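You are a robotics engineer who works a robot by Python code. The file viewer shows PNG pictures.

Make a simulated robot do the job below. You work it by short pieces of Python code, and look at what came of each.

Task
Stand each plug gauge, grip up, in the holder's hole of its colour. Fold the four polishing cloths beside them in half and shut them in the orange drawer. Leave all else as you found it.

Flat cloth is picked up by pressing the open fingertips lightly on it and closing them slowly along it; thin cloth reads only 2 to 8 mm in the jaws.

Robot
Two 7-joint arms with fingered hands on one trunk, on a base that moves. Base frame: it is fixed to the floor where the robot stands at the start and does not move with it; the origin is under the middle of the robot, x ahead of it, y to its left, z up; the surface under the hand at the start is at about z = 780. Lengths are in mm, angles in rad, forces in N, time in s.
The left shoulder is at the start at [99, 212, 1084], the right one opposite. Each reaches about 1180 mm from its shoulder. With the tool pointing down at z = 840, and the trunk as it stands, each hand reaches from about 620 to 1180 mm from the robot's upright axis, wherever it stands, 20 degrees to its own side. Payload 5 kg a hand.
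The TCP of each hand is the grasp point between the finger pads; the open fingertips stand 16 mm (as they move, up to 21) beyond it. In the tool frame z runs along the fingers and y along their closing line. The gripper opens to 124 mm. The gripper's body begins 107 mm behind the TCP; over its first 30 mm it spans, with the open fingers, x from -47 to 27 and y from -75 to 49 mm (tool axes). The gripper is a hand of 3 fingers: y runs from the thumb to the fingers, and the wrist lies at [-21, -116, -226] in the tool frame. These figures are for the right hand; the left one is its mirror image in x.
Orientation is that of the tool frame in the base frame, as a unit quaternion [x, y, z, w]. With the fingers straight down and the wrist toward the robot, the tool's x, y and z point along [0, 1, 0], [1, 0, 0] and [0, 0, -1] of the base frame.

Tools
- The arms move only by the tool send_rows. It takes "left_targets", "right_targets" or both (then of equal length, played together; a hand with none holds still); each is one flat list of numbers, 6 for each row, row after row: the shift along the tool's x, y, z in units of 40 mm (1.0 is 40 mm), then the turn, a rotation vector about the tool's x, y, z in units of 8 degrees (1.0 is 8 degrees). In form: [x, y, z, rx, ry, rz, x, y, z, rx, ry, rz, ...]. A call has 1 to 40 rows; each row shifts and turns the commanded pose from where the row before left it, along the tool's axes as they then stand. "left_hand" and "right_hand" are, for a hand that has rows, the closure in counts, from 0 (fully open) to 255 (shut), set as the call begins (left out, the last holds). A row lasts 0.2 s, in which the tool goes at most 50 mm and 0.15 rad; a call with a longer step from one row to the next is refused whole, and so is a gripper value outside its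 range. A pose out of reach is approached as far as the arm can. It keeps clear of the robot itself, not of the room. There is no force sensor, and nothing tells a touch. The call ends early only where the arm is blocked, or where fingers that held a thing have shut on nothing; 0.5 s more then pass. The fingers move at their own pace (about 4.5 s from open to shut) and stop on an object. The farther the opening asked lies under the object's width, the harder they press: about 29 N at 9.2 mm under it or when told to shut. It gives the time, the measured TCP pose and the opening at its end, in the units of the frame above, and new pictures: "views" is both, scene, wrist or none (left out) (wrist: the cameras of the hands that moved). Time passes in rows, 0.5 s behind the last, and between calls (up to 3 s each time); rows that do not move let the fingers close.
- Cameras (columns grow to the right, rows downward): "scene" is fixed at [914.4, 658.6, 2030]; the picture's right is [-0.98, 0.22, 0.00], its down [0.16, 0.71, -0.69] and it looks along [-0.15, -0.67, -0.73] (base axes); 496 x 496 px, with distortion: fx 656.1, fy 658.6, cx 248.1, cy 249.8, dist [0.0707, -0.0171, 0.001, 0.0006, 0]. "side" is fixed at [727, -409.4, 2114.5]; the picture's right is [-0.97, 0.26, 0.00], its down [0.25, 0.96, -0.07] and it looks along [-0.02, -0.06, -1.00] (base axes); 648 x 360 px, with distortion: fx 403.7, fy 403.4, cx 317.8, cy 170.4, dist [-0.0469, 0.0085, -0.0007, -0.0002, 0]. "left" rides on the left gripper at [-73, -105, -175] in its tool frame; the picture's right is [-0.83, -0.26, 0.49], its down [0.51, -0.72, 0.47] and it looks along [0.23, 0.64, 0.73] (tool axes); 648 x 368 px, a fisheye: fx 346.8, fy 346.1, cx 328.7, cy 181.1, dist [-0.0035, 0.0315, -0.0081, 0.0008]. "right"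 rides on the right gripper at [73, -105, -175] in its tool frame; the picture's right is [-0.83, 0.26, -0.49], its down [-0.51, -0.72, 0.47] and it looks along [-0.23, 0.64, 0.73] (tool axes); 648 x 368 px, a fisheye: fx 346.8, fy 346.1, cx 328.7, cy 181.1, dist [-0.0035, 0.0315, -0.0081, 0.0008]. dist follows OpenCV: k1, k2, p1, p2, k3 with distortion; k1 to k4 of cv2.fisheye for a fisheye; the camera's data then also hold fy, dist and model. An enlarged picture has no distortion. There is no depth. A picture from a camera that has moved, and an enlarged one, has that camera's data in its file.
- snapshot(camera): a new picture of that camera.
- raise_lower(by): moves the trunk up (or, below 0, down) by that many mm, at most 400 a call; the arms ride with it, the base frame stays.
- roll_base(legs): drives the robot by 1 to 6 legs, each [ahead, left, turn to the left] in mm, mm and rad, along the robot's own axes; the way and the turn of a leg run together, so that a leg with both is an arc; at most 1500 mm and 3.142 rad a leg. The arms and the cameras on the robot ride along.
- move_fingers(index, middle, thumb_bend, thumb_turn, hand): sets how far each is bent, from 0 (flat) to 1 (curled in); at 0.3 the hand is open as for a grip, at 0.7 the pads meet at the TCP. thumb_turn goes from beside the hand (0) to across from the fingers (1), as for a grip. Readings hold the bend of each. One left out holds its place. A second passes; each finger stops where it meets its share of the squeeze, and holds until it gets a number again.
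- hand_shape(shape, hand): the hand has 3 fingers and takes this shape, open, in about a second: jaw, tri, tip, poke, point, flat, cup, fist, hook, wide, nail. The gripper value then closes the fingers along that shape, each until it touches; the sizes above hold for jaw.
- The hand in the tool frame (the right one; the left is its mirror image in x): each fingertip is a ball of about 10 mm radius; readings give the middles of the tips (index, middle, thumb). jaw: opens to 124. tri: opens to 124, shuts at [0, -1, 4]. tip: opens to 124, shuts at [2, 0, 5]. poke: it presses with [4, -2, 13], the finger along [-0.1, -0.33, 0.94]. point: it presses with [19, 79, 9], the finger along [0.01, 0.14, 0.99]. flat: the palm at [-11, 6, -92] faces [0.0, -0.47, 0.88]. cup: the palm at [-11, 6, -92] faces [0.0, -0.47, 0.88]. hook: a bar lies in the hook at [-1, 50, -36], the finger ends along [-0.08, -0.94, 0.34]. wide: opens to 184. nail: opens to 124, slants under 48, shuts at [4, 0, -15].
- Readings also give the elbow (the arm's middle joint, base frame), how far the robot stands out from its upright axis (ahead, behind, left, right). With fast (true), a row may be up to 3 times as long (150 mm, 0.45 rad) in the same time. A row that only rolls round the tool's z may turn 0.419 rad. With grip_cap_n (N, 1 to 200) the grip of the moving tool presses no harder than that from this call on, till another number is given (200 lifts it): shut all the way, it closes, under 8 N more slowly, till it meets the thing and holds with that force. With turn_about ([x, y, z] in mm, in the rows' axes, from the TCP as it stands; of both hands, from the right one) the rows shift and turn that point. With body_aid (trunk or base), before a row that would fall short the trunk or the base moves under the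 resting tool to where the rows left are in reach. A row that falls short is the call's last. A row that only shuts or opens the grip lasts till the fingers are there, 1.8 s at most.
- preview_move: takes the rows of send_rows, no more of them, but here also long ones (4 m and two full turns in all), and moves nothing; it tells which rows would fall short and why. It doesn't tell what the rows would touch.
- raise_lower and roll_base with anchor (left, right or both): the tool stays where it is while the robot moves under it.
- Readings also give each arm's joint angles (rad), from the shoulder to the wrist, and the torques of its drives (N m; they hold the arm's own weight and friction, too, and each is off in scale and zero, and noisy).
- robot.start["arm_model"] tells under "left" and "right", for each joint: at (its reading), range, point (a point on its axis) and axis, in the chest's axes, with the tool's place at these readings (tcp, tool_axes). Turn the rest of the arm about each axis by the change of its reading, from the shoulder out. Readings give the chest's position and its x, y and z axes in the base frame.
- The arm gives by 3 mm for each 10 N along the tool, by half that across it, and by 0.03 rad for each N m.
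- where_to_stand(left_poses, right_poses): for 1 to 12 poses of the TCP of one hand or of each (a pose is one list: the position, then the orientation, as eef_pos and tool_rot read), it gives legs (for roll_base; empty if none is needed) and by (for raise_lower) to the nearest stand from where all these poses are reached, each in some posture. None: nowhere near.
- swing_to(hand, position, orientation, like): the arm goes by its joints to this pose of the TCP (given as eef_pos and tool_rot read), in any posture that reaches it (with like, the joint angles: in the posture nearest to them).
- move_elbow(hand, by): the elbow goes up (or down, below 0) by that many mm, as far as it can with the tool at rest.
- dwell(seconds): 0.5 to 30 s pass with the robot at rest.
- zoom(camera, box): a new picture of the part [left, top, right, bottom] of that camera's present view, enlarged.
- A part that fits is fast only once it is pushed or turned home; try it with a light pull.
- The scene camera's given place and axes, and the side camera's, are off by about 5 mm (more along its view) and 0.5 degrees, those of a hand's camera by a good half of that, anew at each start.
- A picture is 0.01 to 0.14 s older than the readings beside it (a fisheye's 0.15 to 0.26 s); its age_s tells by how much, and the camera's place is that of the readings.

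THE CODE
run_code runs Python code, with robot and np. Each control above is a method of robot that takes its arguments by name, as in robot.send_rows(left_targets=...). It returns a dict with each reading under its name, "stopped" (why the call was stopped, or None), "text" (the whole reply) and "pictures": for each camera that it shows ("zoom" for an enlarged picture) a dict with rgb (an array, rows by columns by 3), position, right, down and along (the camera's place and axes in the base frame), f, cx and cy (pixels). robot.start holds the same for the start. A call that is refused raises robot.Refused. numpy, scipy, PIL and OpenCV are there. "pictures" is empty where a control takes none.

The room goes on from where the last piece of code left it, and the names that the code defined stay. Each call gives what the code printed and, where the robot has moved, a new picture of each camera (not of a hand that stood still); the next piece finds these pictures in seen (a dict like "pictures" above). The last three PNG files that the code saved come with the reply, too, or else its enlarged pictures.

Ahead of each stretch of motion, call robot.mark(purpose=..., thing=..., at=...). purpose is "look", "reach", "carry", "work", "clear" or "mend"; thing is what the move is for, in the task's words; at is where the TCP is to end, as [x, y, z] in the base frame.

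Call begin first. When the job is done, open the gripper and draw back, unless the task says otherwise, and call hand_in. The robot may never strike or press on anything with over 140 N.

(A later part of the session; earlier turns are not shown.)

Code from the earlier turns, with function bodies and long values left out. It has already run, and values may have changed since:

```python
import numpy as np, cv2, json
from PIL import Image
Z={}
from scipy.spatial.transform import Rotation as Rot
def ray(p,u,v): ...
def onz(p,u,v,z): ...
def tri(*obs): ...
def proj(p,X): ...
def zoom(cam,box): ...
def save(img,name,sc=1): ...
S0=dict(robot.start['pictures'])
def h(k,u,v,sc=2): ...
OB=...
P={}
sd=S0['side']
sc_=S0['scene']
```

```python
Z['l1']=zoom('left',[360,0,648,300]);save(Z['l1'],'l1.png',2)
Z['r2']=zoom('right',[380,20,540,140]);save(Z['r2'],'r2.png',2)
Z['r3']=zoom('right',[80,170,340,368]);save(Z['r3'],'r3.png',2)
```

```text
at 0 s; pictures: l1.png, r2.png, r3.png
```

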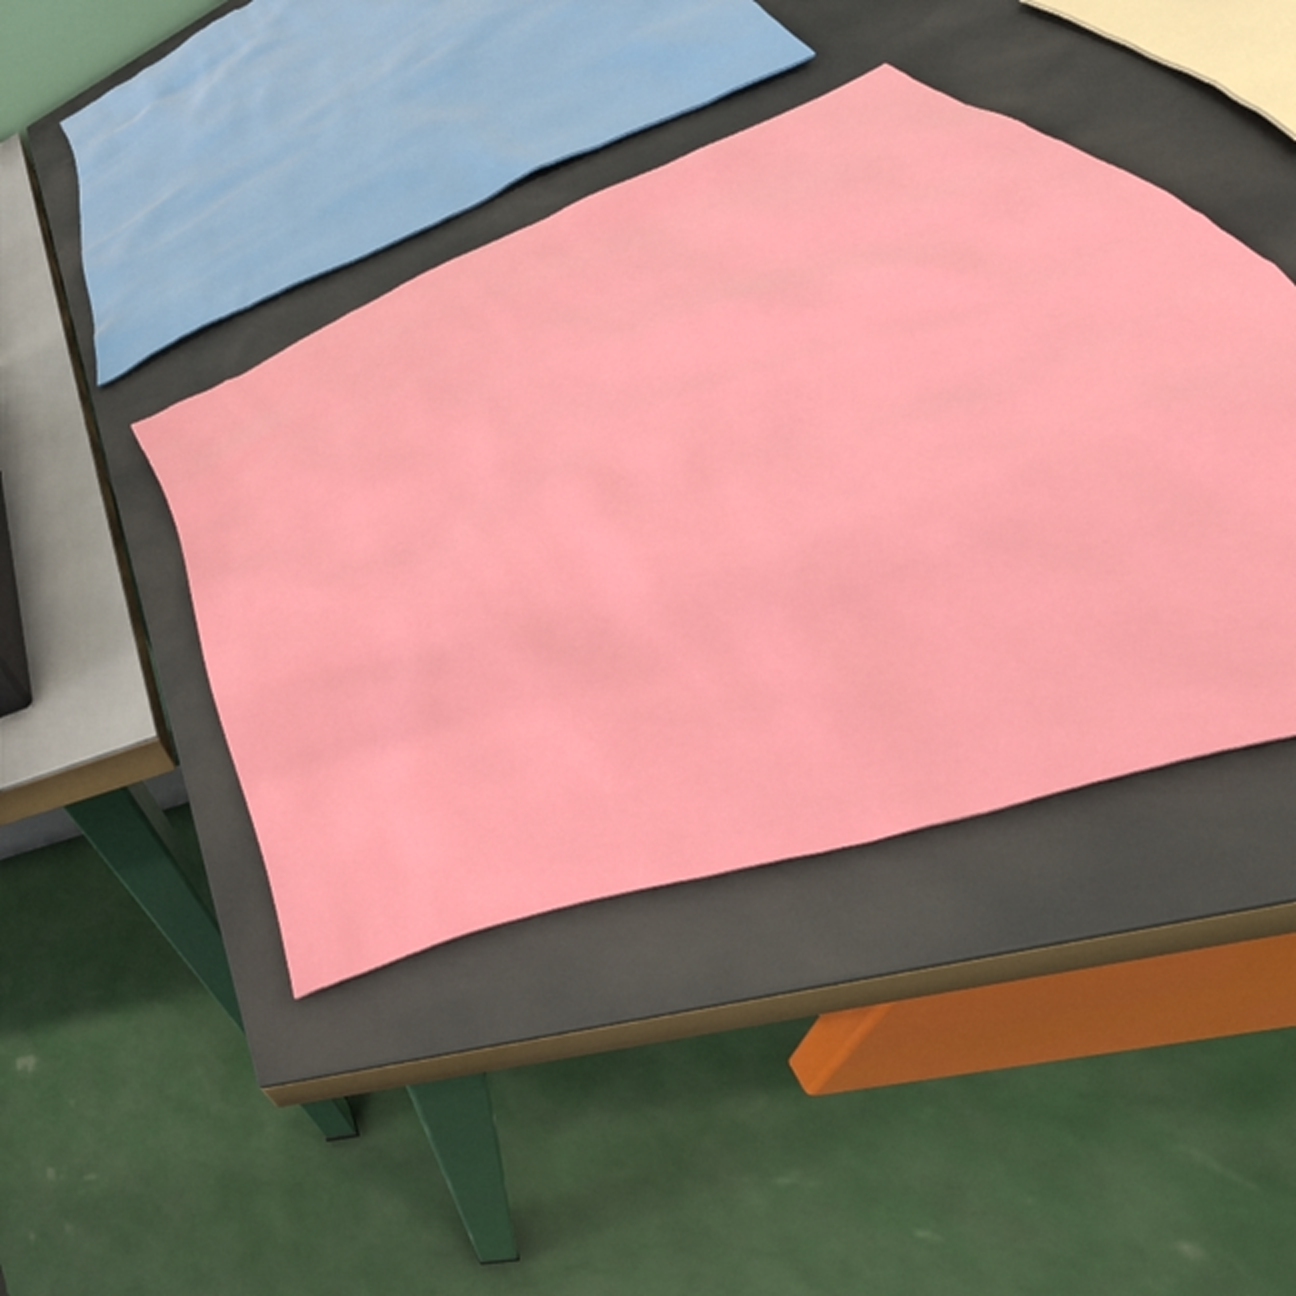

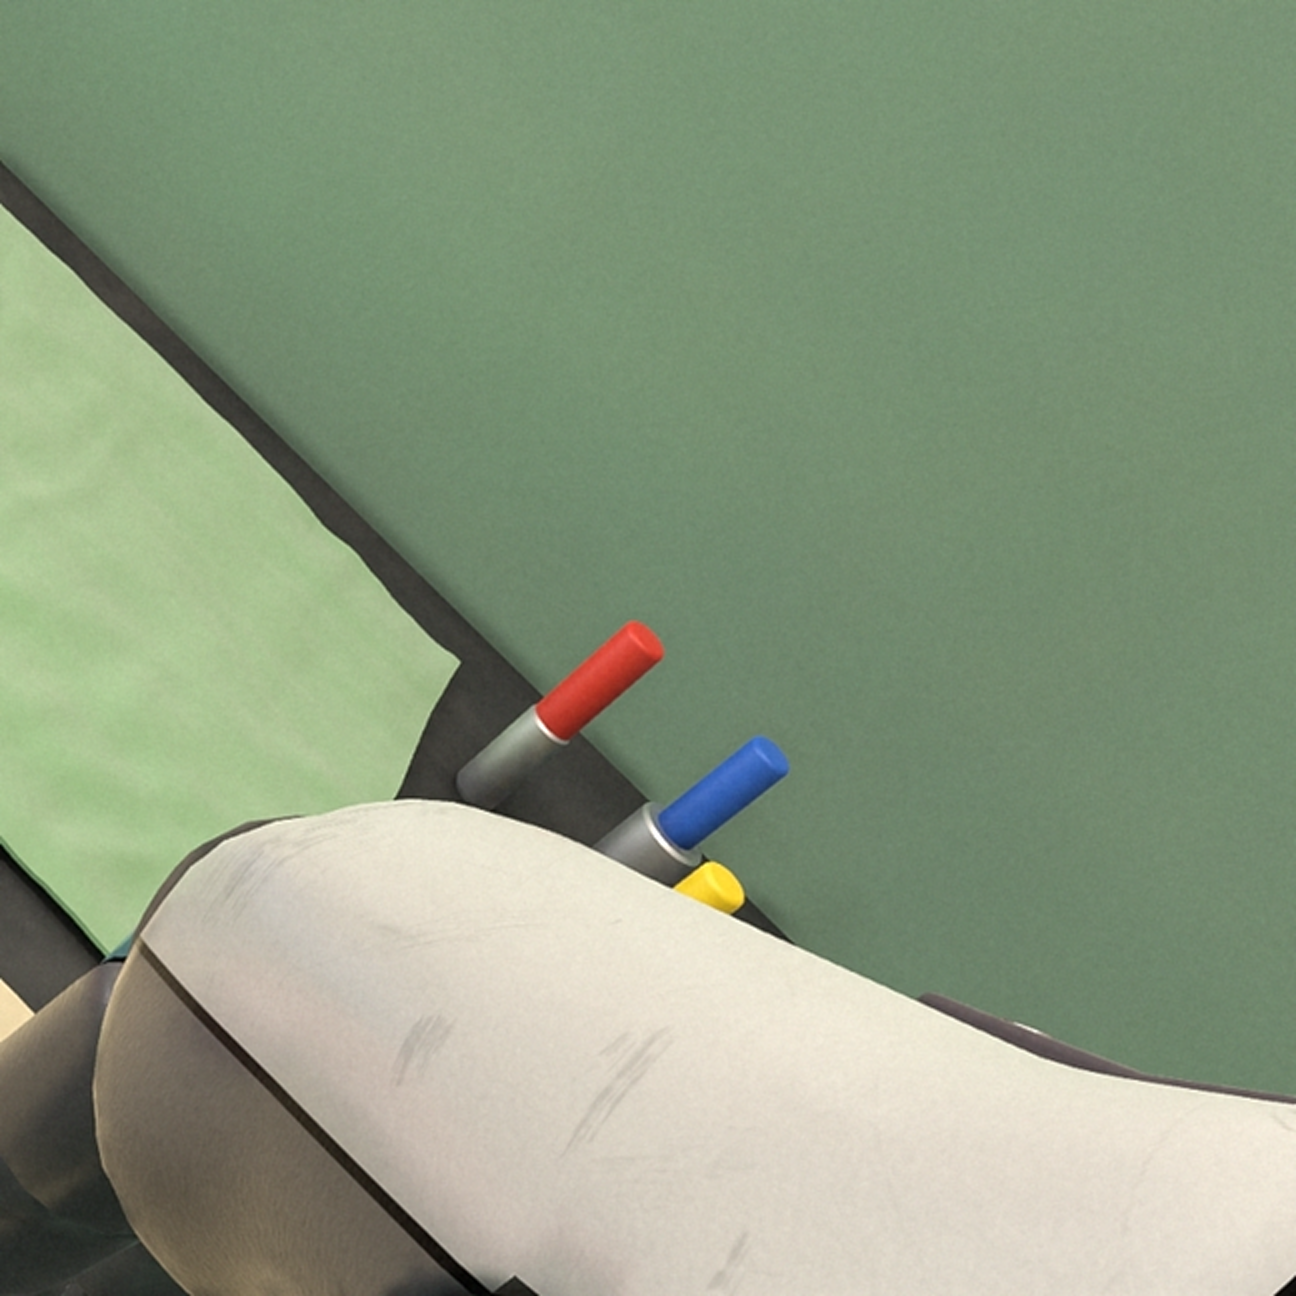

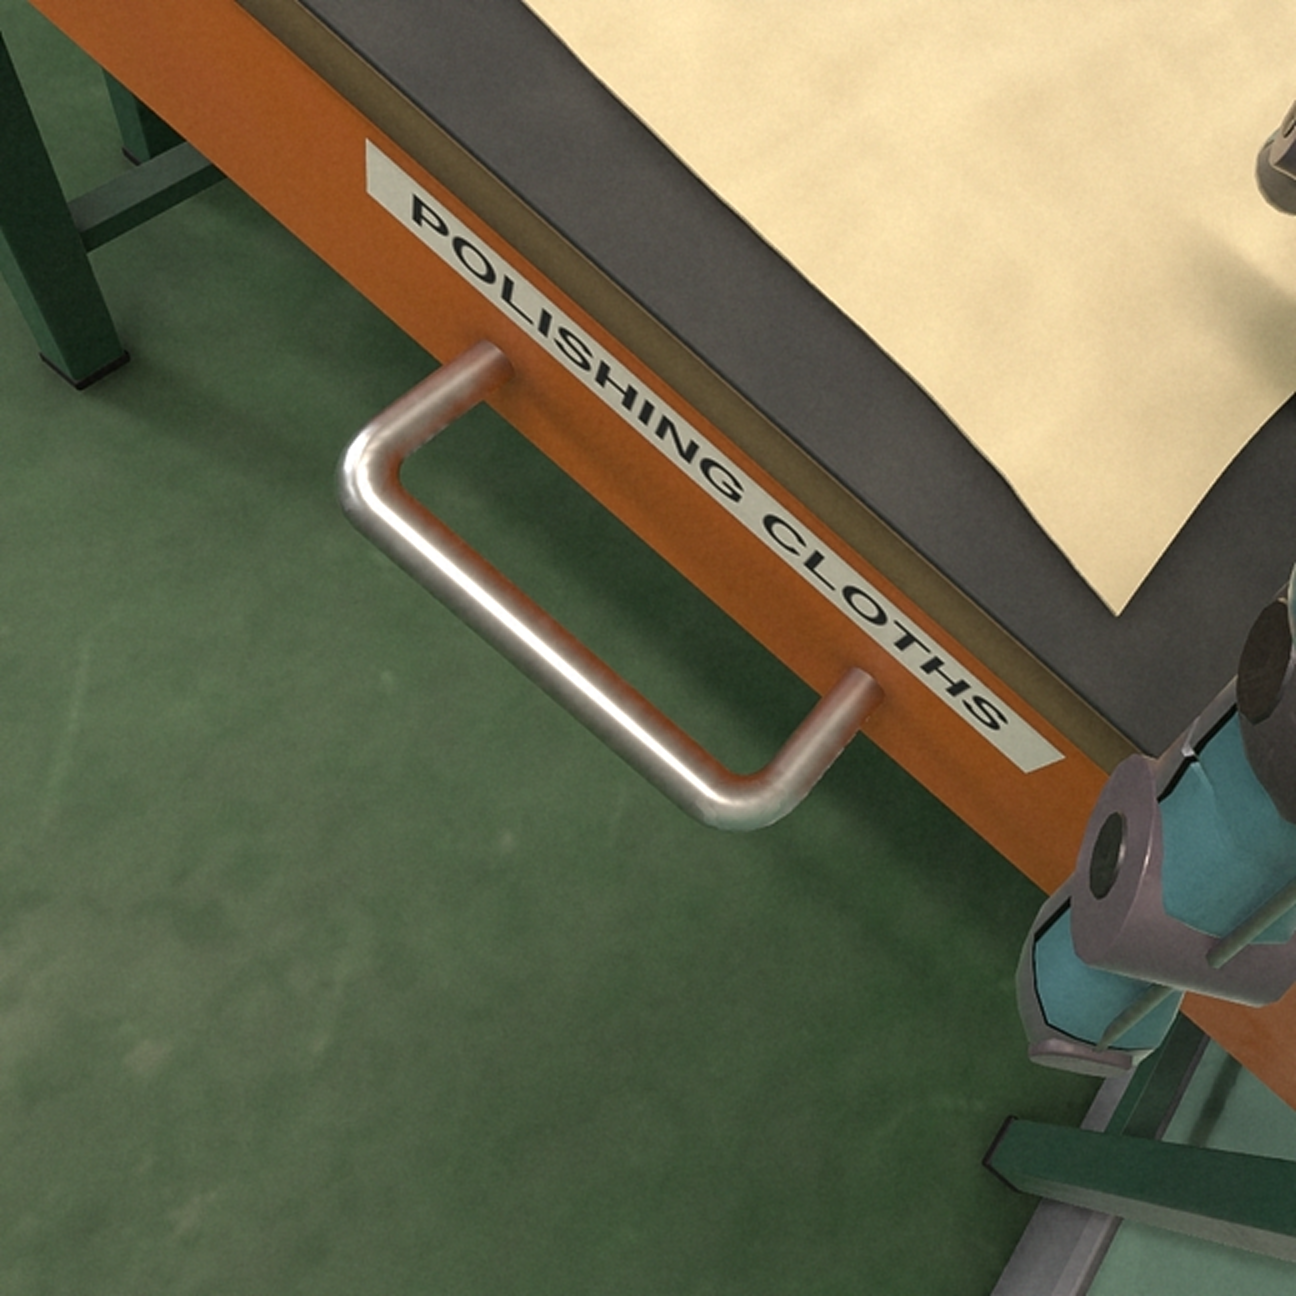

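```python
from scipy.optimize import least_squares
for k in Z: Z[k]['cam']={'a':'scene','s':'scene','b':'side','d':'side','r':'right','l':'left'}.get(k[0])
Z['c']['cam']='side';Z['cl']['cam']='side';Z['cs']['cam']='scene'
def add(name,k,u,v,sc=2): OB.setdefault(name,[]).append(h(k,u,v,sc))
for n,uv in dict(Gfr=(496,89),Gnr=(923,94),Gfl=(488,511),Gnl=(919,516),Yfr=(979,78),Yfl=(960,500),Ynl=(1392,521),Bfr=(495,544),Bnr=(926,573),Bfl=(461,977),Bnl=(899,1007),Pfr=(960,555),Pnr=(1392,553),Pfl=(963,991),Pnl=(1403,989),Tnl=(1434,1012)).items(): add(n,'cl',*uv,sc=3)
for n,uv in dict(Gfr=(237,270),Gnr=(533,282),Gfl=(171,491),Gnl=(496,503),Yfr=(573,276),Ynr=(870,294),Yfl=(528,495),Ynl=(856,520),Bfr=(170,511),Bnr=(495,535),Bfl=(67,782),Bnl=(430,815),Pfr=(523,528),Pnr=(857,537),Pfl=(486,805),Pnl=(856,817),Tnl=(887,842)).items(): add(n,'cs',*uv)
for n,uv in dict(Pnr=(482,352),Pfr=(919,232),Ynl=(522,392),Yfl=(959,267),Ynr=(1016,860),Bnr=(927,214),Bfr=(1120,186),Gnl=(972,250),Gfl=(1139,201)).items(): add(n,'r1',*uv)
for n,uv in dict(Gfr=(461,661),g_red=(645,640),g_blue=(770,756),g_yellow=(724,882)).items(): add(n,'r2',*uv)
for n,uv in dict(Pnl=(295,998),Pfl=(131,425),Pfr=(885,63),Bnl=(99,386),Bfl=(60,123),Bnr=(815,55),Yfl=(1020,2),Tnl=(261,1087)).items(): add(n,'l1',*uv)
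CAMS=['scene','side','right','left']
def corr(p,c):
    q=dict(p);R=Rot.from_rotvec(c[3:]).as_matrix()
    q['position']=np.array(p['position'])+c[:3]
    for a in ['right','down','along']: q[a]=R@np.array(p[a])
    return q
names=list(OB)
def grp(n):
    if n.startswith('h_') or n in('c1','c2','c3','c4'): return 0
    if n.startswith('g_'): return 1
    if n in('c3b','c4b','Tnl'): return 2
    return 3
def unpack(x):
    C={c:x[6*i:6*i+6]*np.array([1,1,1,1e-3,1e-3,1e-3]) for i,c in enumerate(CAMS)}
    zz=x[24:28];X={n:np.array([x[28+2*i],x[29+2*i],zz[grp(n)]]) for i,n in enumerate(names)}
    return C,X
def res(x):
    C,X=unpack(x);r=[]
    for n in names:
        for p,u,v in OB[n]:
            q=corr(p,C[p['cam']]);o,d=ray(q,u,v);w=X[n]-o
            e=w-d*(w@d);r+=list(e/(0.8 if grp(n)==3 else 0.4))
    for i,c in enumerate(CAMS):
        sp,sa=(4,6) if i<2 else (3,5)
        r+=list(x[6*i:6*i+3]/sp)+list(x[6*i+3:6*i+6]/sa)
    return np.array(r)
x0=np.concatenate([np.zeros(24),[790,820,765,767]]+[tri(*OB[n])[0][:2] for n in names])
sol=least_squares(res,x0)
C,X=unpack(sol.x)
print(sol.cost,len(sol.fun));print(sol.x[:24].reshape(4,6),sol.x[24:28])
for n in names:
    x,r=tri(*[(corr(p,C[p['cam']]),u,v) for p,u,v in OB[n]])
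    print(n,X[n],x,np.round(r,1))
```

```text
30.926713008401208 312
[[-0.1  2.4  6.1 -6.1  0.6 -0.2]
 [-1.5 -0.9 -5.7 -1.2  5.  -3.6]
 [ 0.4  3.3  1.9 -0.1 -5.1  4.4]
 [ 0.5 -4.1 -2.1 -7.8 -0.8 -1.5]] [808.  838.9 779.9 783.8]
h_white [ 786.7 -938.6  808. ] [ 786.7 -938.6  807.9] [0. 0.]
h_purple [ 802.3 -880.8  808. ] [ 802.3 -880.9  807.8] [0.  0.1 0.1]
h_blue [ 817.9 -823.   808. ] [ 817.9 -822.9  808.1] [0.1 0.1]
h_green [ 725.  -937.3  808. ] [ 725.  -937.2  808.1] [0.1 0.1]
h_yellow [ 738.  -889.3  808. ] [ 738.  -889.3  808.1] [0.  0.1 0.1]
h_orange [ 750.9 -841.1  808. ] [ 750.9 -841.1  808. ] [0.1 0.1]
h_red [ 763.9 -793.   808. ] [ 763.9 -793.1  807.9] [0.1 0.1]
c1 [ 803.1 -989.   808. ] [ 803.1 -988.9  808.2] [0.1 0.1]
c2 [ 677.6 -955.3  808. ] [ 677.6 -955.4  807.9] [0.1 0.1]
c3 [ 731.9 -753.4  808. ] [ 731.9 -753.1  808.6] [0.2 0.2]
c4 [ 857.5 -787.1  808. ] [ 857.5 -787.4  807.6] [0.1 0.1]
c3b [ 732.2 -753.7  779.9] [ 732.2 -753.4  780.4] [0. 0.]
c4b [ 857.1 -787.5  779.9] [ 857.1 -787.3  780.2] [0.2 0.2]
g_orange [  856.6 -1032.8   838.9] [  856.6 -1032.7   839. ] [0.2 0.2]
g_purple [ 908.9 -917.3  838.9] [ 908.9 -917.1  839.3] [0.2 0.2]
g_white [ 919.3 -872.1  838.9] [ 919.3 -872.2  838.8] [0.1 0.1]
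g_yellow [ 901.7 -795.7  838.9] [ 901.7 -795.7  839.1] [0.1 0.1 0.1]
g_blue [ 983.7 -818.8  838.9] [ 983.8 -818.9  838.7] [0.1 0.1 0.1]
g_red [ 990.7 -773.8  838.9] [ 990.6 -773.8  839. ] [0.1 0.1 0.1]
g_green [ 683.6 -767.8  838.9] [ 683.6 -767.8  839. ] [0.1 0.1]
Gfr [1047.2 -763.7  783.8] [1047.  -763.4  784.4] [0.2 0.2 0.3]
Gnr [ 804.8 -695.3  783.8] [ 804.8 -695.8  782.9] [0.1 0.1]
Gfl [1110.8 -523.1  783.8] [1111.1 -523.3  782.9] [0.2 0.4 0.3]
Gnl [ 869.5 -455.8  783.8] [ 869.3 -455.7  784.7] [0.1 0.6 0.6]
Yfr [ 770.6 -695.8  783.8] [ 770.6 -696.7  782.1] [0. 0.]
Yfl [ 844.  -458.1  783.8] [ 843.9 -458.   784.2] [0.4 0.2 0.9 1.1]
Ynl [ 604.1 -381.4  783.8] [ 604.2 -381.5  781.7] [0.4 0.4 0.1]
Bfr [1111.8 -503.   783.8] [1112.3 -503.3  782.3] [0.4 0.3 0.3]
Bnr [ 873.9 -423.   783.8] [ 873.6 -422.8  784.7] [0.2 0.7 0.5 0.5]
Bfl [1189.6 -267.4  783.8] [1189.8 -267.5  783.4] [0.3 0.2 0.5]
Bnl [ 950.9 -186.9  783.8] [ 950.8 -186.8  784.3] [0.5 0.2 0.3]
Pfr [ 852.3 -427.1  783.8] [ 852.4 -427.2  783.5] [0.5 0.3 0.2 0.3]
Pnr [ 608.9 -363.5  783.8] [ 608.9 -363.5  783.8] [0.1 0.4 0.4]
Pfl [ 913.4 -186.1  783.8] [ 912.9 -185.9  785.5] [0.2 0.1 0.1]
Pnl [ 669.9 -122.1  783.8] [ 669.8 -121.9  785.8] [1.  1.2 0.4]
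Tnl [ 654.7 -102.7  779.9] [ 654.7 -102.7  779.5] [0.3 0.3 0.1]
Ynr [ 531.5 -619.   783.8] [ 531.5 -619.2  783.3] [0.3 0.3]
at 0 s; pictures: none, as the robot has not moved
```

```python
a15=np.radians(-15.0)
U=np.array([np.cos(a15),np.sin(a15),0]);V=np.array([-np.sin(a15),np.cos(a15),0]);W=np.array([0,0,1.])
RB=np.stack([U,V,W],1)
def B(x): return RB.T@np.array(x,float)   # base->bench
def Wd(x): return RB@np.array(x,float)    # bench->base
def cz(p,cam): return corr(p,C[cam])
for n in names: print(n,B(X[n]))
def hb(k,u,v,z,sc=2):
    p,uu,vv=h(k,u,v,sc); return B(onz(cz(p,p['cam']),uu,vv,z))
print('right edge',hb('d2',20,56,780),hb('d2',1280,59,780),hb('s3',10,304,780),hb('s3',980,327,780))
print('far edge',hb('cl',434,20,780,3),hb('cl',412,1000,780,3), hb('cs',277,18,780),hb('cs',20,812,780))
print('near edge',hb('cs',889,35,780),hb('cl',1430,150,780,3))
def t3(*obs):
    x,r=tri(*[(cz(p,p['cam']),u,v) for p,u,v in obs]);return B(x),np.round(r,1)
print('handle r',t3(h('cl',1474,168,3),h('cs',926,396),h('r3',735,800)))
print('handle l',t3(h('cl',1472,350,3),h('cs',925,491),h('r3',368,480)))
Z['fl']=zoom('side',[400,130,648,360]);Z['fl']['cam']='side';save(Z['fl'],'fl.png',2)
Z['f2']=zoom('scene',[270,230,496,496]);Z['f2']['cam']='scene';save(Z['f2'],'f2.png',2)
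Z['f3']=zoom('scene',[235,105,350,220]);Z['f3']['cam']='scene';save(Z['f3'],'f3.png',2)
```

```text
h_white [1002.8 -703.   808. ]
h_purple [1002.9 -643.1  808. ]
h_blue [1003.  -583.3  808. ]
h_green [ 942.9 -717.7  808. ]
h_yellow [ 943. -668.  808.]
h_orange [ 943.  -618.1  808. ]
h_red [ 943.2 -568.3  808. ]
c1 [1031.7 -747.5  808. ]
c2 [ 901.8 -747.4  808. ]
c3 [ 901.9 -538.3  808. ]
c4 [1032.  -538.4  808. ]
c3b [ 902.3 -538.5  779.9]
c4b [1031.7 -538.8  779.9]
g_orange [1094.7 -775.9  838.9]
g_purple [1115.4 -650.8  838.9]
g_white [1113.7 -604.5  838.9]
g_yellow [1077.  -535.2  838.9]
g_blue [1162.1 -536.3  838.9]
g_red [1157.2 -491.1  838.9]
g_green [ 859.  -564.7  838.9]
Gfr [1209.2 -466.6  783.8]
Gnr [ 957.4 -463.3  783.8]
Gfl [1208.3 -217.8  783.8]
Gnl [ 957.9 -215.2  783.8]
Yfr [ 924.5 -472.7  783.8]
Yfl [ 933.9 -224.1  783.8]
Ynl [ 682.2 -212.   783.8]
Bfr [1204.1 -198.1  783.8]
Bnr [ 953.6 -182.4  783.8]
Bfl [1218.3   49.6  783.8]
Bnl [966.8  65.6 783.8]
Pfr [ 933.8 -191.9  783.8]
Pnr [ 682.2 -193.5  783.8]
Pfl [930.4  56.6 783.8]
Pnl [678.7  55.5 783.8]
Tnl [658.9  70.2 779.9]
Ynr [ 673.6 -460.3  783.8]
right edge [1183.7 -827.   780. ] [ 819.3 -826.9  780. ] [1225.6 -826.3  780. ] [ 966.2 -827.2  780. ]
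far edge [1247.9 -508.3  780. ] [1247.4   62.8  780. ] [1246.  -826.9  780. ] [1245.4   72.3  780. ]
near edge [ 658.3 -825.   780. ] [ 658.  -431.2  780. ]
handle r (array([ 621.8, -432.4,  693.3]), array([2.2, 0.8, 1.5]))
handle l (array([ 623.5, -321.3,  693.5]), array([2. , 1.2, 1.4]))
at 0 s; pictures: fl.png, f2.png, f3.png
```

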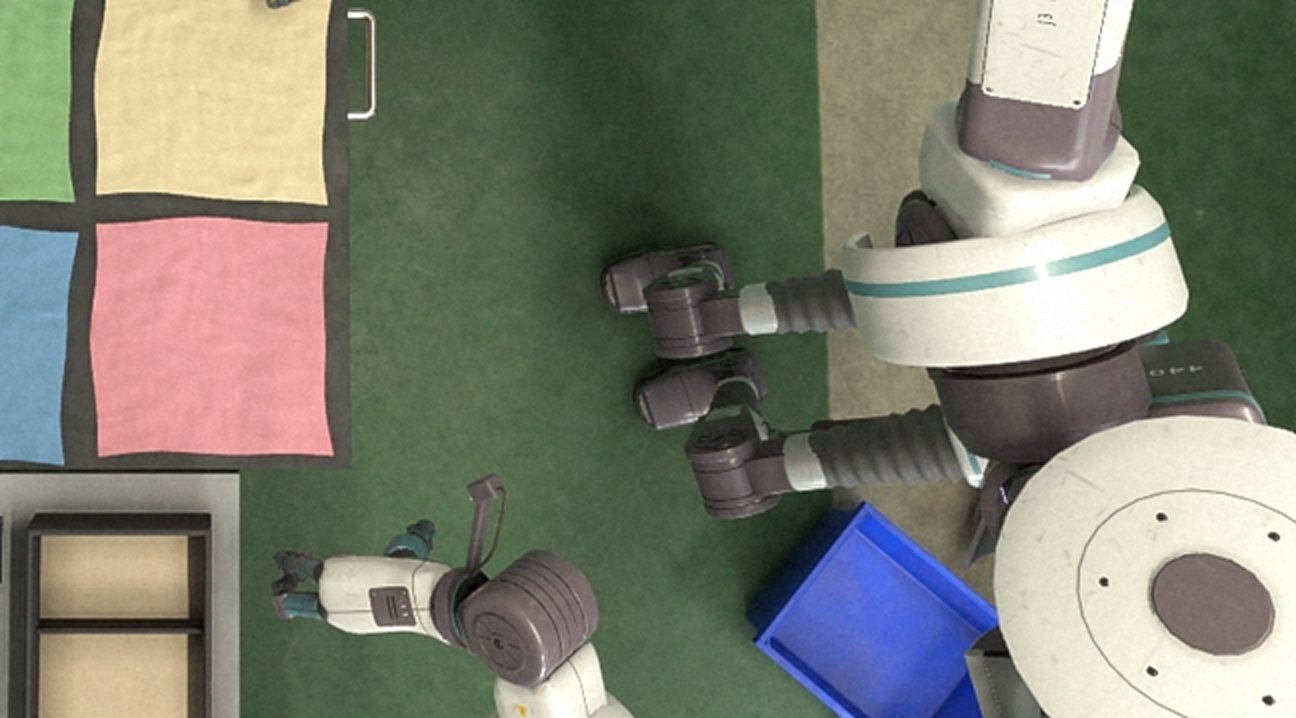

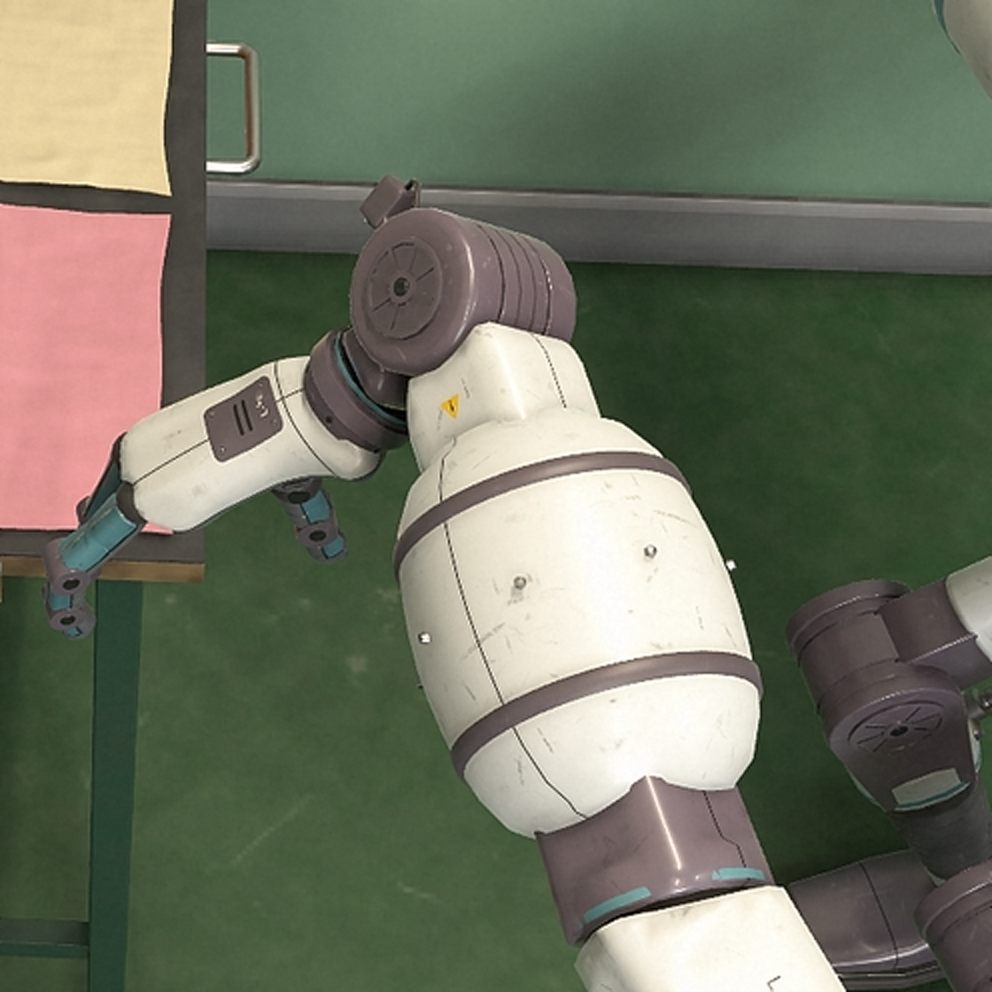

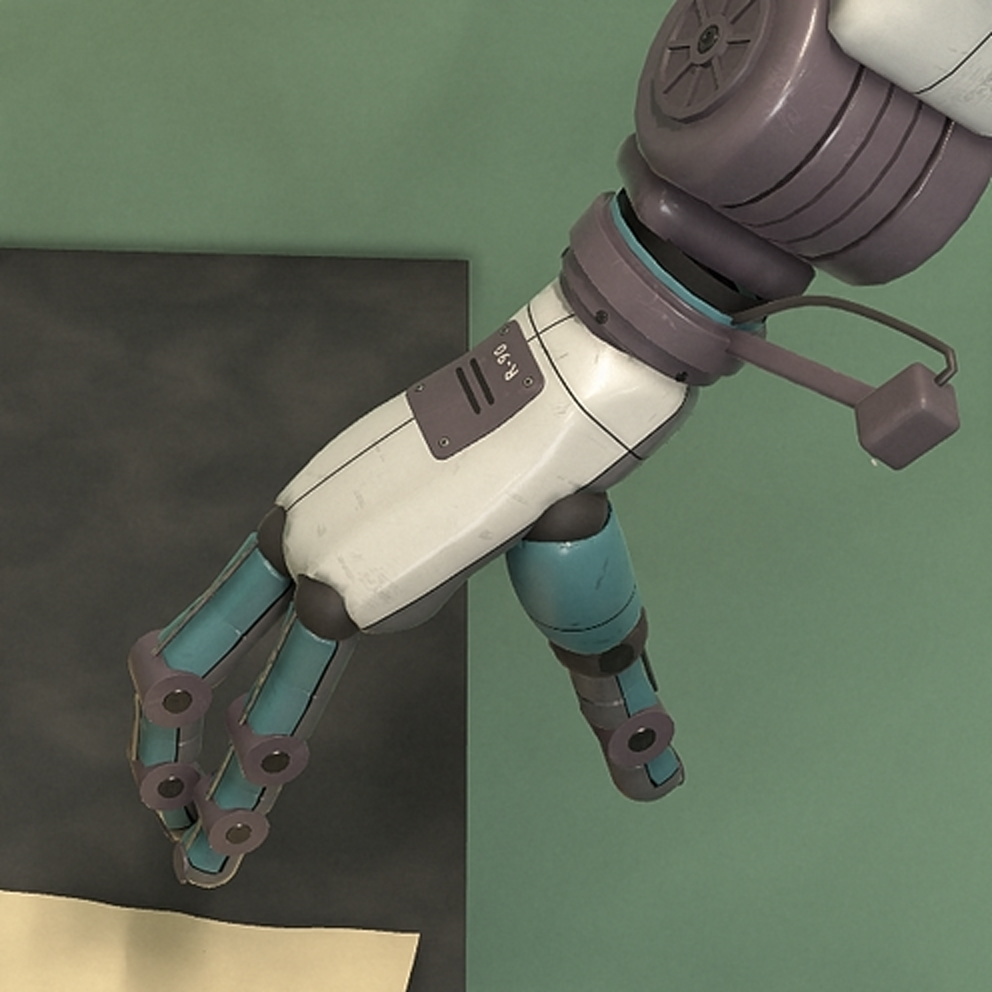

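```python
AM=robot.start['arm_model']
ST=dict(robot.start)
def fk(side,q):
    m=AM[side];R=np.eye(3);t=np.zeros(3);pts=[];axs=[]
    for i in range(7):
        p=R@np.array(m['point'][i])+t;a=R@np.array(m['axis'][i]);a=a/np.linalg.norm(a)
        pts.append(p);axs.append(a)
        Ri=Rot.from_rotvec(a*(q[i]-m['at'][i])).as_matrix()
        R=Ri@R;t=Ri@(t-p)+p
    TA=np.array(m['tool_axes']).T
    return R@np.array(m['tcp'])+t,R@TA,np.array(pts),np.array(axs)
CH0=(np.array(ST['chest position']),np.array(ST['chest axes']).T)
def chest_at(u,v,hd,ch=CH0):
    Rz=Rot.from_euler('z',a15+np.radians(hd)).as_matrix()
    return Wd([u,v,0])+Rz@ch[0],Rz@ch[1]
def ori(yaw=0,pitch=0,roll=0):
    # tool down, y along bench u turned by yaw; pitch>0: fingers point forward (wrist lower); roll>0: fingers point to the left
    R0=np.array([[0,1,0],[1,0,0],[0,0,-1.]]).T
    return RB@Rot.from_euler('z',yaw,degrees=True).as_matrix()@Rot.from_euler('x',roll,degrees=True).as_matrix()@Rot.from_euler('y',-pitch,degrees=True).as_matrix()@R0
def ik(side,ch,pos,R,q0,elb=None,w=0.3):
    lim=np.array(AM[side]['range']);q0=np.clip(q0,lim[:,0]+0.021,lim[:,1]-0.021)
    pc=ch[1].T@(pos-ch[0]);Rc=ch[1].T@R
    def f(q):
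        p,Rr,pts,_=fk(side,q)
        r=list(p-pc)+list(300*Rot.from_matrix(Rr@Rc.T).as_rotvec())+list(w*(q-q0))
        if elb is not None: r.append(0.02*((ch[0]+ch[1]@pts[3])[2]-elb))
        return r
    s=least_squares(f,q0,bounds=(lim[:,0]+0.02,lim[:,1]-0.02))
    p,Rr,pts,_=fk(side,s.x)
    return s.x,np.linalg.norm(s.fun[:6]),np.array([B(ch[0]+ch[1]@x) for x in pts])
for side in ['left','right']:
    p,R,pts,_=fk(side,ST[side+'_joint angles']);print(CH0[0]+CH0[1]@p,np.linalg.norm(pts[3]-pts[1]),np.linalg.norm(pts[5]-pts[3]),(R.T@(pts-p).T).T[4:])
G={c:B(X['g_'+c]) for c in ['green','yellow','red','blue','white','purple','orange']}
H={c:B(X['h_'+c]) for c in G}
np.set_printoptions(precision=2)
for stn in [(190,-150,-15),(150,-200,-15),(200,-100,-25)]:
    ch=chest_at(*stn);print(stn);q=np.array(ST['right_joint angles'])
    for c in G:
        q,e,pts=ik('right',ch,Wd([G[c][0],G[c][1],825]),ori(-15),q)
        print(c,q,round(e,1),pts[3].round(),pts[5].round())
np.set_printoptions(precision=1)
poses=[list(Wd([G[c][0],G[c][1],z]))+list(Rot.from_matrix(ori(-15)).as_quat()) for c in G for z in [825]]
r=robot.where_to_stand(right_poses=poses);print(r['text'])
```

```text
[678.5 -42.6 868.6] 479.7647450171253 443.12783681 [[ 317.4 -112.9 -175.9]
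 [  21.3 -115.8 -225.5]
 [  21.3  -82.7 -181.6]]
[ 536.7 -614.7  848.8] 479.8078349537387 443.01274339240337 [[  11.  -293.4 -465.4]
 [ -21.4 -115.8 -225.5]
 [ -21.3  -82.7 -181.5]]
(190, -150, -15)
green [-0.13  2.55  0.38  2.05  1.01 -0.56  1.68] 0.0 [ 457. -707. 1354.] [ 742. -555. 1051.]
yellow [-0.81  2.55  1.29  1.43  1.16 -0.98  1.02] 0.0 [ 568. -719. 1128.] [ 959. -526. 1051.]
red [-1.    2.55  1.57  1.4   0.99 -0.98  0.97] 66.2 [ 571. -718. 1059.] [ 967. -522. 1039.]
blue [-1.    2.55  1.57  1.32  1.04 -0.96  0.89] 54.9 [ 571. -718. 1061.] [ 982. -555. 1040.]
white [-0.98  2.55  1.57  1.22  1.12 -1.03  0.75] 0.0 [ 571. -718. 1067.] [ 996. -595. 1050.]
purple [-0.99  2.52  1.58  1.15  1.17 -1.    0.65] 0.0 [ 563. -726. 1065.] [ 998. -641. 1050.]
orange [-1.01  2.44  1.63  1.01  1.29 -0.95  0.38] 0.0 [ 535. -751. 1059.] [ 977. -766. 1050.]
(150, -200, -15)
green [-0.27  2.55  0.59  1.98  1.08 -0.7   1.61] 0.0 [ 452. -761. 1315.] [ 742. -555. 1051.]
yellow [-0.99  2.55  1.57  1.45  0.99 -1.06  1.  ] 39.6 [ 531. -768. 1061.] [ 917. -552. 1044.]
red [-1.01  2.55  1.57  1.44  0.94 -0.91  1.04] 114.4 [ 530. -768. 1054.] [ 919. -557. 1031.]
blue [-1.01  2.55  1.57  1.37  0.98 -0.9   0.97] 101.2 [ 530. -768. 1056.] [ 933. -585. 1032.]
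white [-0.99  2.55  1.57  1.29  1.06 -0.97  0.85] 43.2 [ 531. -768. 1062.] [ 946. -616. 1043.]
purple [-0.99  2.55  1.57  1.2   1.11 -0.95  0.75] 33.1 [ 531. -768. 1064.] [ 958. -654. 1044.]
orange [-0.98  2.55  1.57  0.94  1.3  -0.93  0.44] 2.8 [ 531. -768. 1067.] [ 974. -767. 1050.]
(200, -100, -25)
green [-0.31  2.55  0.64  1.92  1.13 -0.62  1.4 ] 0.0 [ 409. -708. 1301.] [ 742. -555. 1051.]
yellow [-1.    2.55  1.57  1.5   1.02 -0.95  0.9 ] 64.6 [ 476. -726. 1058.] [ 886. -560. 1039.]
red [-1.02  2.55  1.57  1.51  0.96 -0.82  0.96] 140.1 [ 476. -726. 1050.] [ 884. -556. 1025.]
blue [-1.02  2.55  1.57  1.44  1.   -0.81  0.88] 130.6 [ 476. -726. 1052.] [ 895. -585. 1026.]
white [-1.    2.55  1.57  1.35  1.08 -0.87  0.76] 75.8 [ 476. -726. 1058.] [ 906. -621. 1036.]
purple [-1.    2.55  1.57  1.27  1.14 -0.84  0.66] 69.6 [ 476. -726. 1059.] [ 913. -657. 1037.]
orange [-0.99  2.55  1.57  1.03  1.32 -0.81  0.36] 48.5 [ 476. -726. 1063.] [ 917. -762. 1041.]
legs: [[150.0, -225.0, 0.0]]
by: 0.0
at 0 s; pictures: scene, side
```

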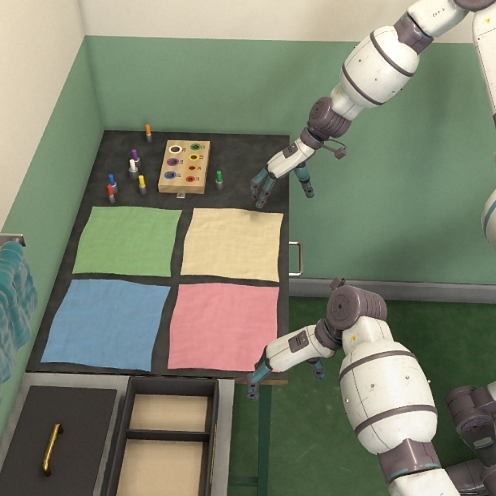

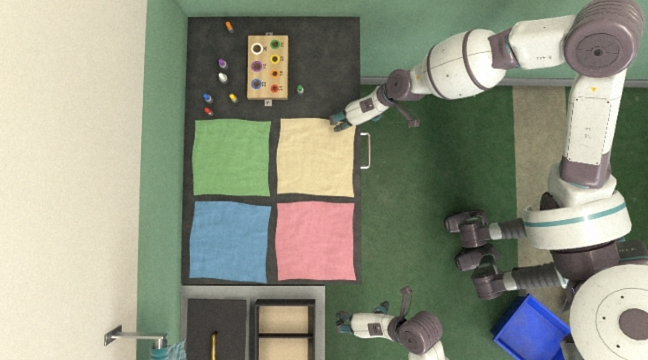

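```python
np.set_printoptions(precision=2)
qn=np.array([2.05,0.8,-1.39,1.6,0.86,-1.2,1.48])
for stn in [(230,-180,15),(230,-180,0),(250,-150,0),(200,-150,-15)]:
    ch=chest_at(*stn);print(stn)
    for q0 in [np.array(ST['right_joint angles']),qn]:
      q=q0.copy()
      for c in ['green','red','orange']:
        q,e,pts=ik('right',ch,Wd([G[c][0],G[c][1],825]),ori(-15),q)
        print(' ',c,q,round(e,1),pts[3].round(),pts[5].round())
np.set_printoptions(precision=1)
def pose(side): return np.array(ST[side+'_eef_pos'],float),Rot.from_quat(ST[side+'_tool_rot']).as_matrix()
def rows_from(p,R,path):
    out=[]
    for p2,R2 in path:
        out+=list(R.T@(p2-p)/40)+list(Rot.from_matrix(R.T@R2).as_rotvec()/np.radians(8));p,R=p2,R2
    return [float(x) for x in out]
p,R=pose('right')
r=robot.preview_move(right_targets=rows_from(p,R,[(Wd([859,-565,880]),ori(-15))]));print(r['text'],r.keys())
```

```text
(230, -180, 15)
  green [ 0.65  2.3  -0.63  2.37  0.69 -0.57  1.9 ] 0.0 [ 501. -710. 1388.] [ 742. -555. 1051.]
  red [-0.08  2.51 -0.03  1.67  1.41 -0.39  1.5 ] 0.0 [ 724. -562. 1351.] [1040. -482. 1051.]
  orange [ 0.3   2.02 -0.28  1.5   1.69 -0.45  0.65] 0.0 [ 588. -754. 1261.] [ 977. -767. 1050.]
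  green [ 1.97  1.86 -1.47  2.37  0.92 -1.15  1.21] 0.0 [ 405. -837. 1112.] [ 742. -555. 1051.]
  red [ 2.06  1.24 -1.45  1.67  0.97 -1.2   1.07] 0.0 [ 677. -736. 1061.] [1040. -482. 1051.]
  orange [ 2.04  1.57 -1.48  1.5   1.25 -0.93  0.57] 0.0 [ 538. -812. 1082.] [ 977. -767. 1050.]
(230, -180, 0)
  green [ 0.2   2.44 -0.09  2.29  0.73 -0.55  2.  ] 0.0 [ 514. -702. 1401.] [ 742. -555. 1051.]
  red [-0.39  2.55  0.57  1.52  1.39 -0.66  1.31] 0.0 [ 692. -644. 1272.] [1040. -482. 1051.]
  orange [-0.33  2.12  0.54  1.4   1.56 -0.6   0.68] 0.0 [ 565. -790. 1212.] [ 977. -767. 1050.]
  green [ 2.01  1.45 -1.45  2.29  0.9  -1.27  1.22] 0.0 [ 423. -862. 1070.] [ 742. -555. 1051.]
  red [ 2.08  0.85 -1.45  1.52  0.95 -1.22  1.02] 0.0 [ 671. -727. 1046.] [1040. -482. 1051.]
  orange [ 2.04  1.19 -1.41  1.4   1.18 -1.    0.57] 0.0 [ 538. -823. 1055.] [ 977. -767. 1050.]
(250, -150, 0)
  green [ 0.28  2.38 -0.18  2.31  0.72 -0.54  1.93] 0.0 [ 499. -697. 1393.] [ 742. -555. 1051.]
  red [-0.31  2.55  0.44  1.57  1.4  -0.57  1.33] 0.0 [ 696. -618. 1295.] [1040. -482. 1051.]
  orange [-0.26  2.1   0.44  1.41  1.62 -0.56  0.61] 0.0 [ 567. -767. 1219.] [ 977. -767. 1050.]
  green [ 2.    1.53 -1.45  2.31  0.92 -1.21  1.16] 0.0 [ 402. -839. 1078.] [ 742. -555. 1051.]
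  red [ 2.07  0.92 -1.45  1.57  0.96 -1.2   1.01] 0.0 [ 666. -720. 1047.] [1040. -482. 1051.]
  orange [ 2.03  1.24 -1.41  1.41  1.21 -0.98  0.52] 0.0 [ 536. -803. 1058.] [ 977. -767. 1050.]
(200, -150, -15)
  green [-0.11  2.55  0.36  2.07  0.98 -0.56  1.71] 0.0 [ 462. -706. 1359.] [ 742. -555. 1051.]
  red [-1.    2.55  1.57  1.41  0.99 -1.    0.98] 58.9 [ 581. -718. 1060.] [ 976. -518. 1040.]
  orange [-1.02  2.42  1.65  1.05  1.27 -0.96  0.4 ] 0.0 [ 534. -759. 1056.] [ 977. -766. 1050.]
  green [ 2.07  1.05 -1.48  2.07  0.93 -1.26  1.11] 0.0 [ 396. -833. 1051.] [ 742. -555. 1051.]
  red [ 2.11  0.43 -1.47  1.18  1.   -1.13  0.85] 0.0 [ 632. -655. 1045.] [1040. -482. 1051.]
  orange [ 2.07  0.72 -1.38  1.05  1.21 -1.    0.39] 0.0 [ 534. -757. 1040.] [ 977. -766. 1050.]
every row is in reach
right fingertips at the last pose, as now bent (base frame): [[749.0, -796.0, 876.0], [738.0, -818.0, 875.0], [621.0, -732.0, 878.0]] dict_keys(['stopped', 'text', 'every row is in reach', 'right fingertips at the last pose, as now bent (base frame)', 'pictures'])
at 0 s; pictures: scene, side
```

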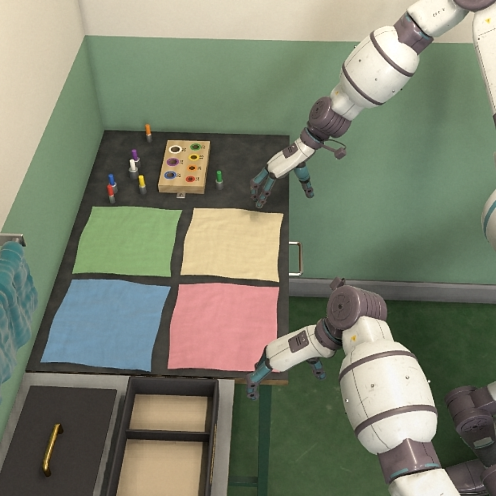

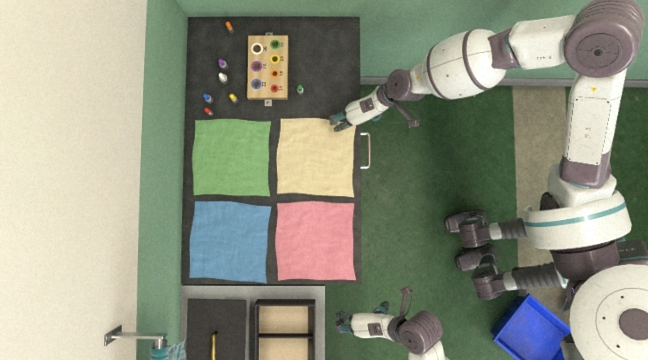

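```python
print('box',t3(h('cs',653,843),h('fl',209,514)),t3(h('cs',360,833),h('fl',32,513)))
print('other bench corner',t3(h('cs',707,842),h('fl',240,475)))
print('skirt',hb('f2',600,261,0),hb('f2',950,273,0))
# wall from its colour line, and skirting top in two cameras
for v in [-830,-840,-850,-860]:
    o,d=ray(cz(sc_,'scene'),250,39.5);o=B(o);d=B(d);a=o+d*(v-o[1])/d[1]
    o,d=ray(cz(Z['f2'],'scene'),300,94);o=B(o);d=B(d);b=o+d*(v-o[1])/d[1]
    o,d=ray(cz(sd,'side'),380,76);o=B(o);d=B(d);c=o+d*(v-o[1])/d[1]
    print(v,a,b,c)
print('wall corner',B(onz(cz(sc_,'scene'),104,130,780)))
np.set_printoptions(precision=2)
for stn in [(240,-130,15),(270,-130,15),(260,-150,15)]:
    ch=chest_at(*stn);print(stn)
    q=np.array(ST['right_joint angles'])
    for c in ['green','yellow','red','blue','white','purple','orange']:
      for T in (G,H):
        q,e,pts=ik('right',ch,Wd([T[c][0],T[c][1],835]),ori(-10),q)
        print(' ',c,q,round(e,1),pts[3].round(),pts[5].round())
np.set_printoptions(precision=1)
Z['w']=zoom('side',[330,0,480,110]);Z['w']['cam']='side';save(Z['w'],'w.png',2)
```

```text
box (array([811.3, 107.1, 825.8]), array([0.1, 0.1])) (array([998.3, 106.9, 824.2]), array([3.5, 3.5]))
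other bench corner (array([778.5,  76.9, 781.9]), array([0.5, 0.5]))
skirt [ 208.9 -817.6    0. ] [-157.8 -817.1   -0. ]
-830 [ 782.4 -830.  1099.8] [ 223.1 -830.   101.9] [ 481.1 -830.    98.1]
-840 [ 782.8 -840.  1094.3] [ 220.2 -840.    90.5] [ 475.8 -840.    65.8]
-850 [ 783.2 -850.  1088.8] [ 217.4 -850.    79.2] [ 470.6 -850.    33.4]
-860 [ 783.6 -860.  1083.4] [ 214.5 -860.    67.8] [ 465.3 -860.     1.1]
wall corner [1246.9 -826.3  780. ]
(240, -130, 15)
  green [ 0.75  2.34 -0.8   2.32  0.67 -0.39  1.76] 0.0 [ 472. -662. 1399.] [ 741. -566. 1061.]
  green [ 0.5   2.35 -0.83  1.89  0.67  0.01  1.77] 0.0 [ 546. -639. 1395.] [ 825. -719. 1061.]
  yellow [ 0.11  2.54 -0.39  1.85  0.87 -0.11  1.95] 0.0 [ 679. -521. 1404.] [ 959. -536. 1061.]
  yellow [ 0.51  2.36 -0.77  1.98  0.66 -0.08  1.81] 0.0 [ 545. -633. 1402.] [ 825. -669. 1061.]
  red [-0.02  2.46 -0.12  1.66  1.54 -0.28  1.24] 0.0 [ 713. -539. 1356.] [1039. -492. 1061.]
  red [ 0.62  2.24 -0.6   2.14  0.96 -0.41  1.5 ] 0.0 [ 522. -675. 1366.] [ 825. -569. 1061.]
  blue [ 0.01  2.28 -0.03  1.6   1.55 -0.4   1.04] 0.0 [ 688. -607. 1314.] [1044. -537. 1061.]
  blue [ 0.51  2.19 -0.47  1.98  1.15 -0.41  1.3 ] 0.0 [ 557. -677. 1343.] [ 885. -584. 1061.]
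  white [ 0.21  2.14 -0.17  1.66  1.51 -0.43  0.93] 0.0 [ 627. -667. 1299.] [ 996. -605. 1060.]
  white [ 0.58  2.17 -0.66  1.79  1.64 -0.26  0.71] 0.0 [ 537. -691. 1334.] [ 885. -704. 1060.]
  purple [ 0.2   2.17 -0.26  1.59  1.75 -0.33  0.7 ] 0.0 [ 631. -658. 1309.] [ 998. -652. 1060.]
  purple [ 0.56  2.18 -0.58  1.89  1.33 -0.33  1.06] 0.0 [ 543. -686. 1339.] [ 885. -644. 1061.]
  orange [ 0.55  1.82 -0.29  1.4   1.7  -0.63  0.31] 0.0 [ 553. -748. 1187.] [ 977. -777. 1060.]
  orange [ 0.96  2.06 -0.78  2.06  1.16 -0.56  1.08] 0.0 [ 463. -739. 1285.] [ 825. -619. 1061.]
(270, -130, 15)
  green [ 0.83  2.35 -0.88  2.38  0.62 -0.4   1.77] 0.0 [ 475. -667. 1400.] [ 741. -566. 1061.]
  green [ 0.6   2.35 -0.9   1.95  0.62 -0.01  1.77] 0.0 [ 547. -649. 1398.] [ 825. -719. 1061.]
  yellow [ 0.18  2.5  -0.4   1.93  0.82 -0.17  1.94] 0.0 [ 684. -546. 1408.] [ 959. -536. 1061.]
  yellow [ 0.6   2.36 -0.84  2.04  0.61 -0.11  1.81] 0.0 [ 547. -644. 1404.] [ 825. -669. 1061.]
  red [ 0.02  2.55 -0.24  1.75  1.36 -0.18  1.49] 0.0 [ 737. -509. 1384.] [1039. -492. 1061.]
  red [ 0.65  2.29 -0.68  2.2   0.83 -0.38  1.64] 0.0 [ 539. -664. 1385.] [ 825. -569. 1061.]
  blue [ 0.08  2.33 -0.14  1.69  1.48 -0.33  1.17] 0.0 [ 707. -596. 1341.] [1044. -537. 1061.]
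  blue [ 0.57  2.22 -0.55  2.05  1.06 -0.39  1.39] 0.0 [ 568. -676. 1356.] [ 885. -584. 1061.]
  white [ 0.29  2.17 -0.28  1.74  1.44 -0.39  1.02] 0.0 [ 641. -664. 1319.] [ 996. -605. 1060.]
  white [ 0.6   2.23 -0.74  1.85  1.58 -0.19  0.79] 0.0 [ 556. -680. 1357.] [ 885. -704. 1060.]
  purple [ 0.28  2.2  -0.36  1.67  1.68 -0.29  0.79] 0.0 [ 644. -657. 1327.] [ 998. -652. 1060.]
  purple [ 0.66  2.19 -0.66  1.96  1.24 -0.34  1.12] 0.0 [ 547. -693. 1343.] [ 885. -644. 1061.]
  orange [ 0.77  1.84 -0.53  1.48  1.68 -0.6   0.34] 0.0 [ 557. -754. 1199.] [ 977. -777. 1060.]
  orange [ 1.11  2.07 -0.91  2.13  1.13 -0.59  1.08] 0.0 [ 461. -746. 1277.] [ 825. -619. 1061.]
(260, -150, 15)
  green [ 0.79  2.34 -0.81  2.39  0.64 -0.44  1.8 ] 0.0 [ 481. -684. 1399.] [ 741. -566. 1061.]
  green [ 0.57  2.35 -0.85  1.97  0.64 -0.04  1.78] 0.0 [ 546. -664. 1400.] [ 825. -719. 1061.]
  yellow [ 0.15  2.53 -0.36  1.92  0.85 -0.18  1.95] 0.0 [ 685. -552. 1408.] [ 959. -536. 1061.]
  yellow [ 0.56  2.37 -0.79  2.06  0.63 -0.14  1.83] 0.0 [ 548. -658. 1406.] [ 825. -669. 1061.]
  red [-0.    2.55 -0.19  1.74  1.39 -0.22  1.47] 0.0 [ 734. -526. 1379.] [1039. -492. 1061.]
  red [ 0.61  2.29 -0.61  2.21  0.84 -0.42  1.65] 0.0 [ 542. -682. 1382.] [ 825. -569. 1061.]
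  blue [ 0.04  2.35 -0.1   1.68  1.47 -0.35  1.2 ] 0.0 [ 708. -605. 1341.] [1044. -537. 1061.]
  blue [ 0.52  2.22 -0.49  2.05  1.05 -0.43  1.42] 0.0 [ 571. -691. 1354.] [ 885. -584. 1061.]
  white [ 0.23  2.2  -0.23  1.74  1.42 -0.38  1.08] 0.0 [ 646. -671. 1325.] [ 996. -605. 1061.]
  white [ 0.5   2.28 -0.69  1.87  1.47 -0.14  0.97] 0.0 [ 572. -677. 1373.] [ 885. -704. 1060.]
  purple [ 0.23  2.24 -0.33  1.67  1.65 -0.28  0.86] 0.0 [ 649. -662. 1334.] [ 998. -652. 1060.]
  purple [ 0.61  2.18 -0.6   1.97  1.21 -0.36  1.19] 0.0 [ 549. -709. 1342.] [ 885. -644. 1061.]
  orange [ 0.68  1.85 -0.44  1.5   1.64 -0.6   0.4 ] 0.0 [ 557. -770. 1202.] [ 977. -777. 1060.]
  orange [ 1.04  2.06 -0.83  2.14  1.1  -0.61  1.14] 0.0 [ 468. -764. 1279.] [ 825. -619. 1061.]
at 0 s; pictures: w.png
```

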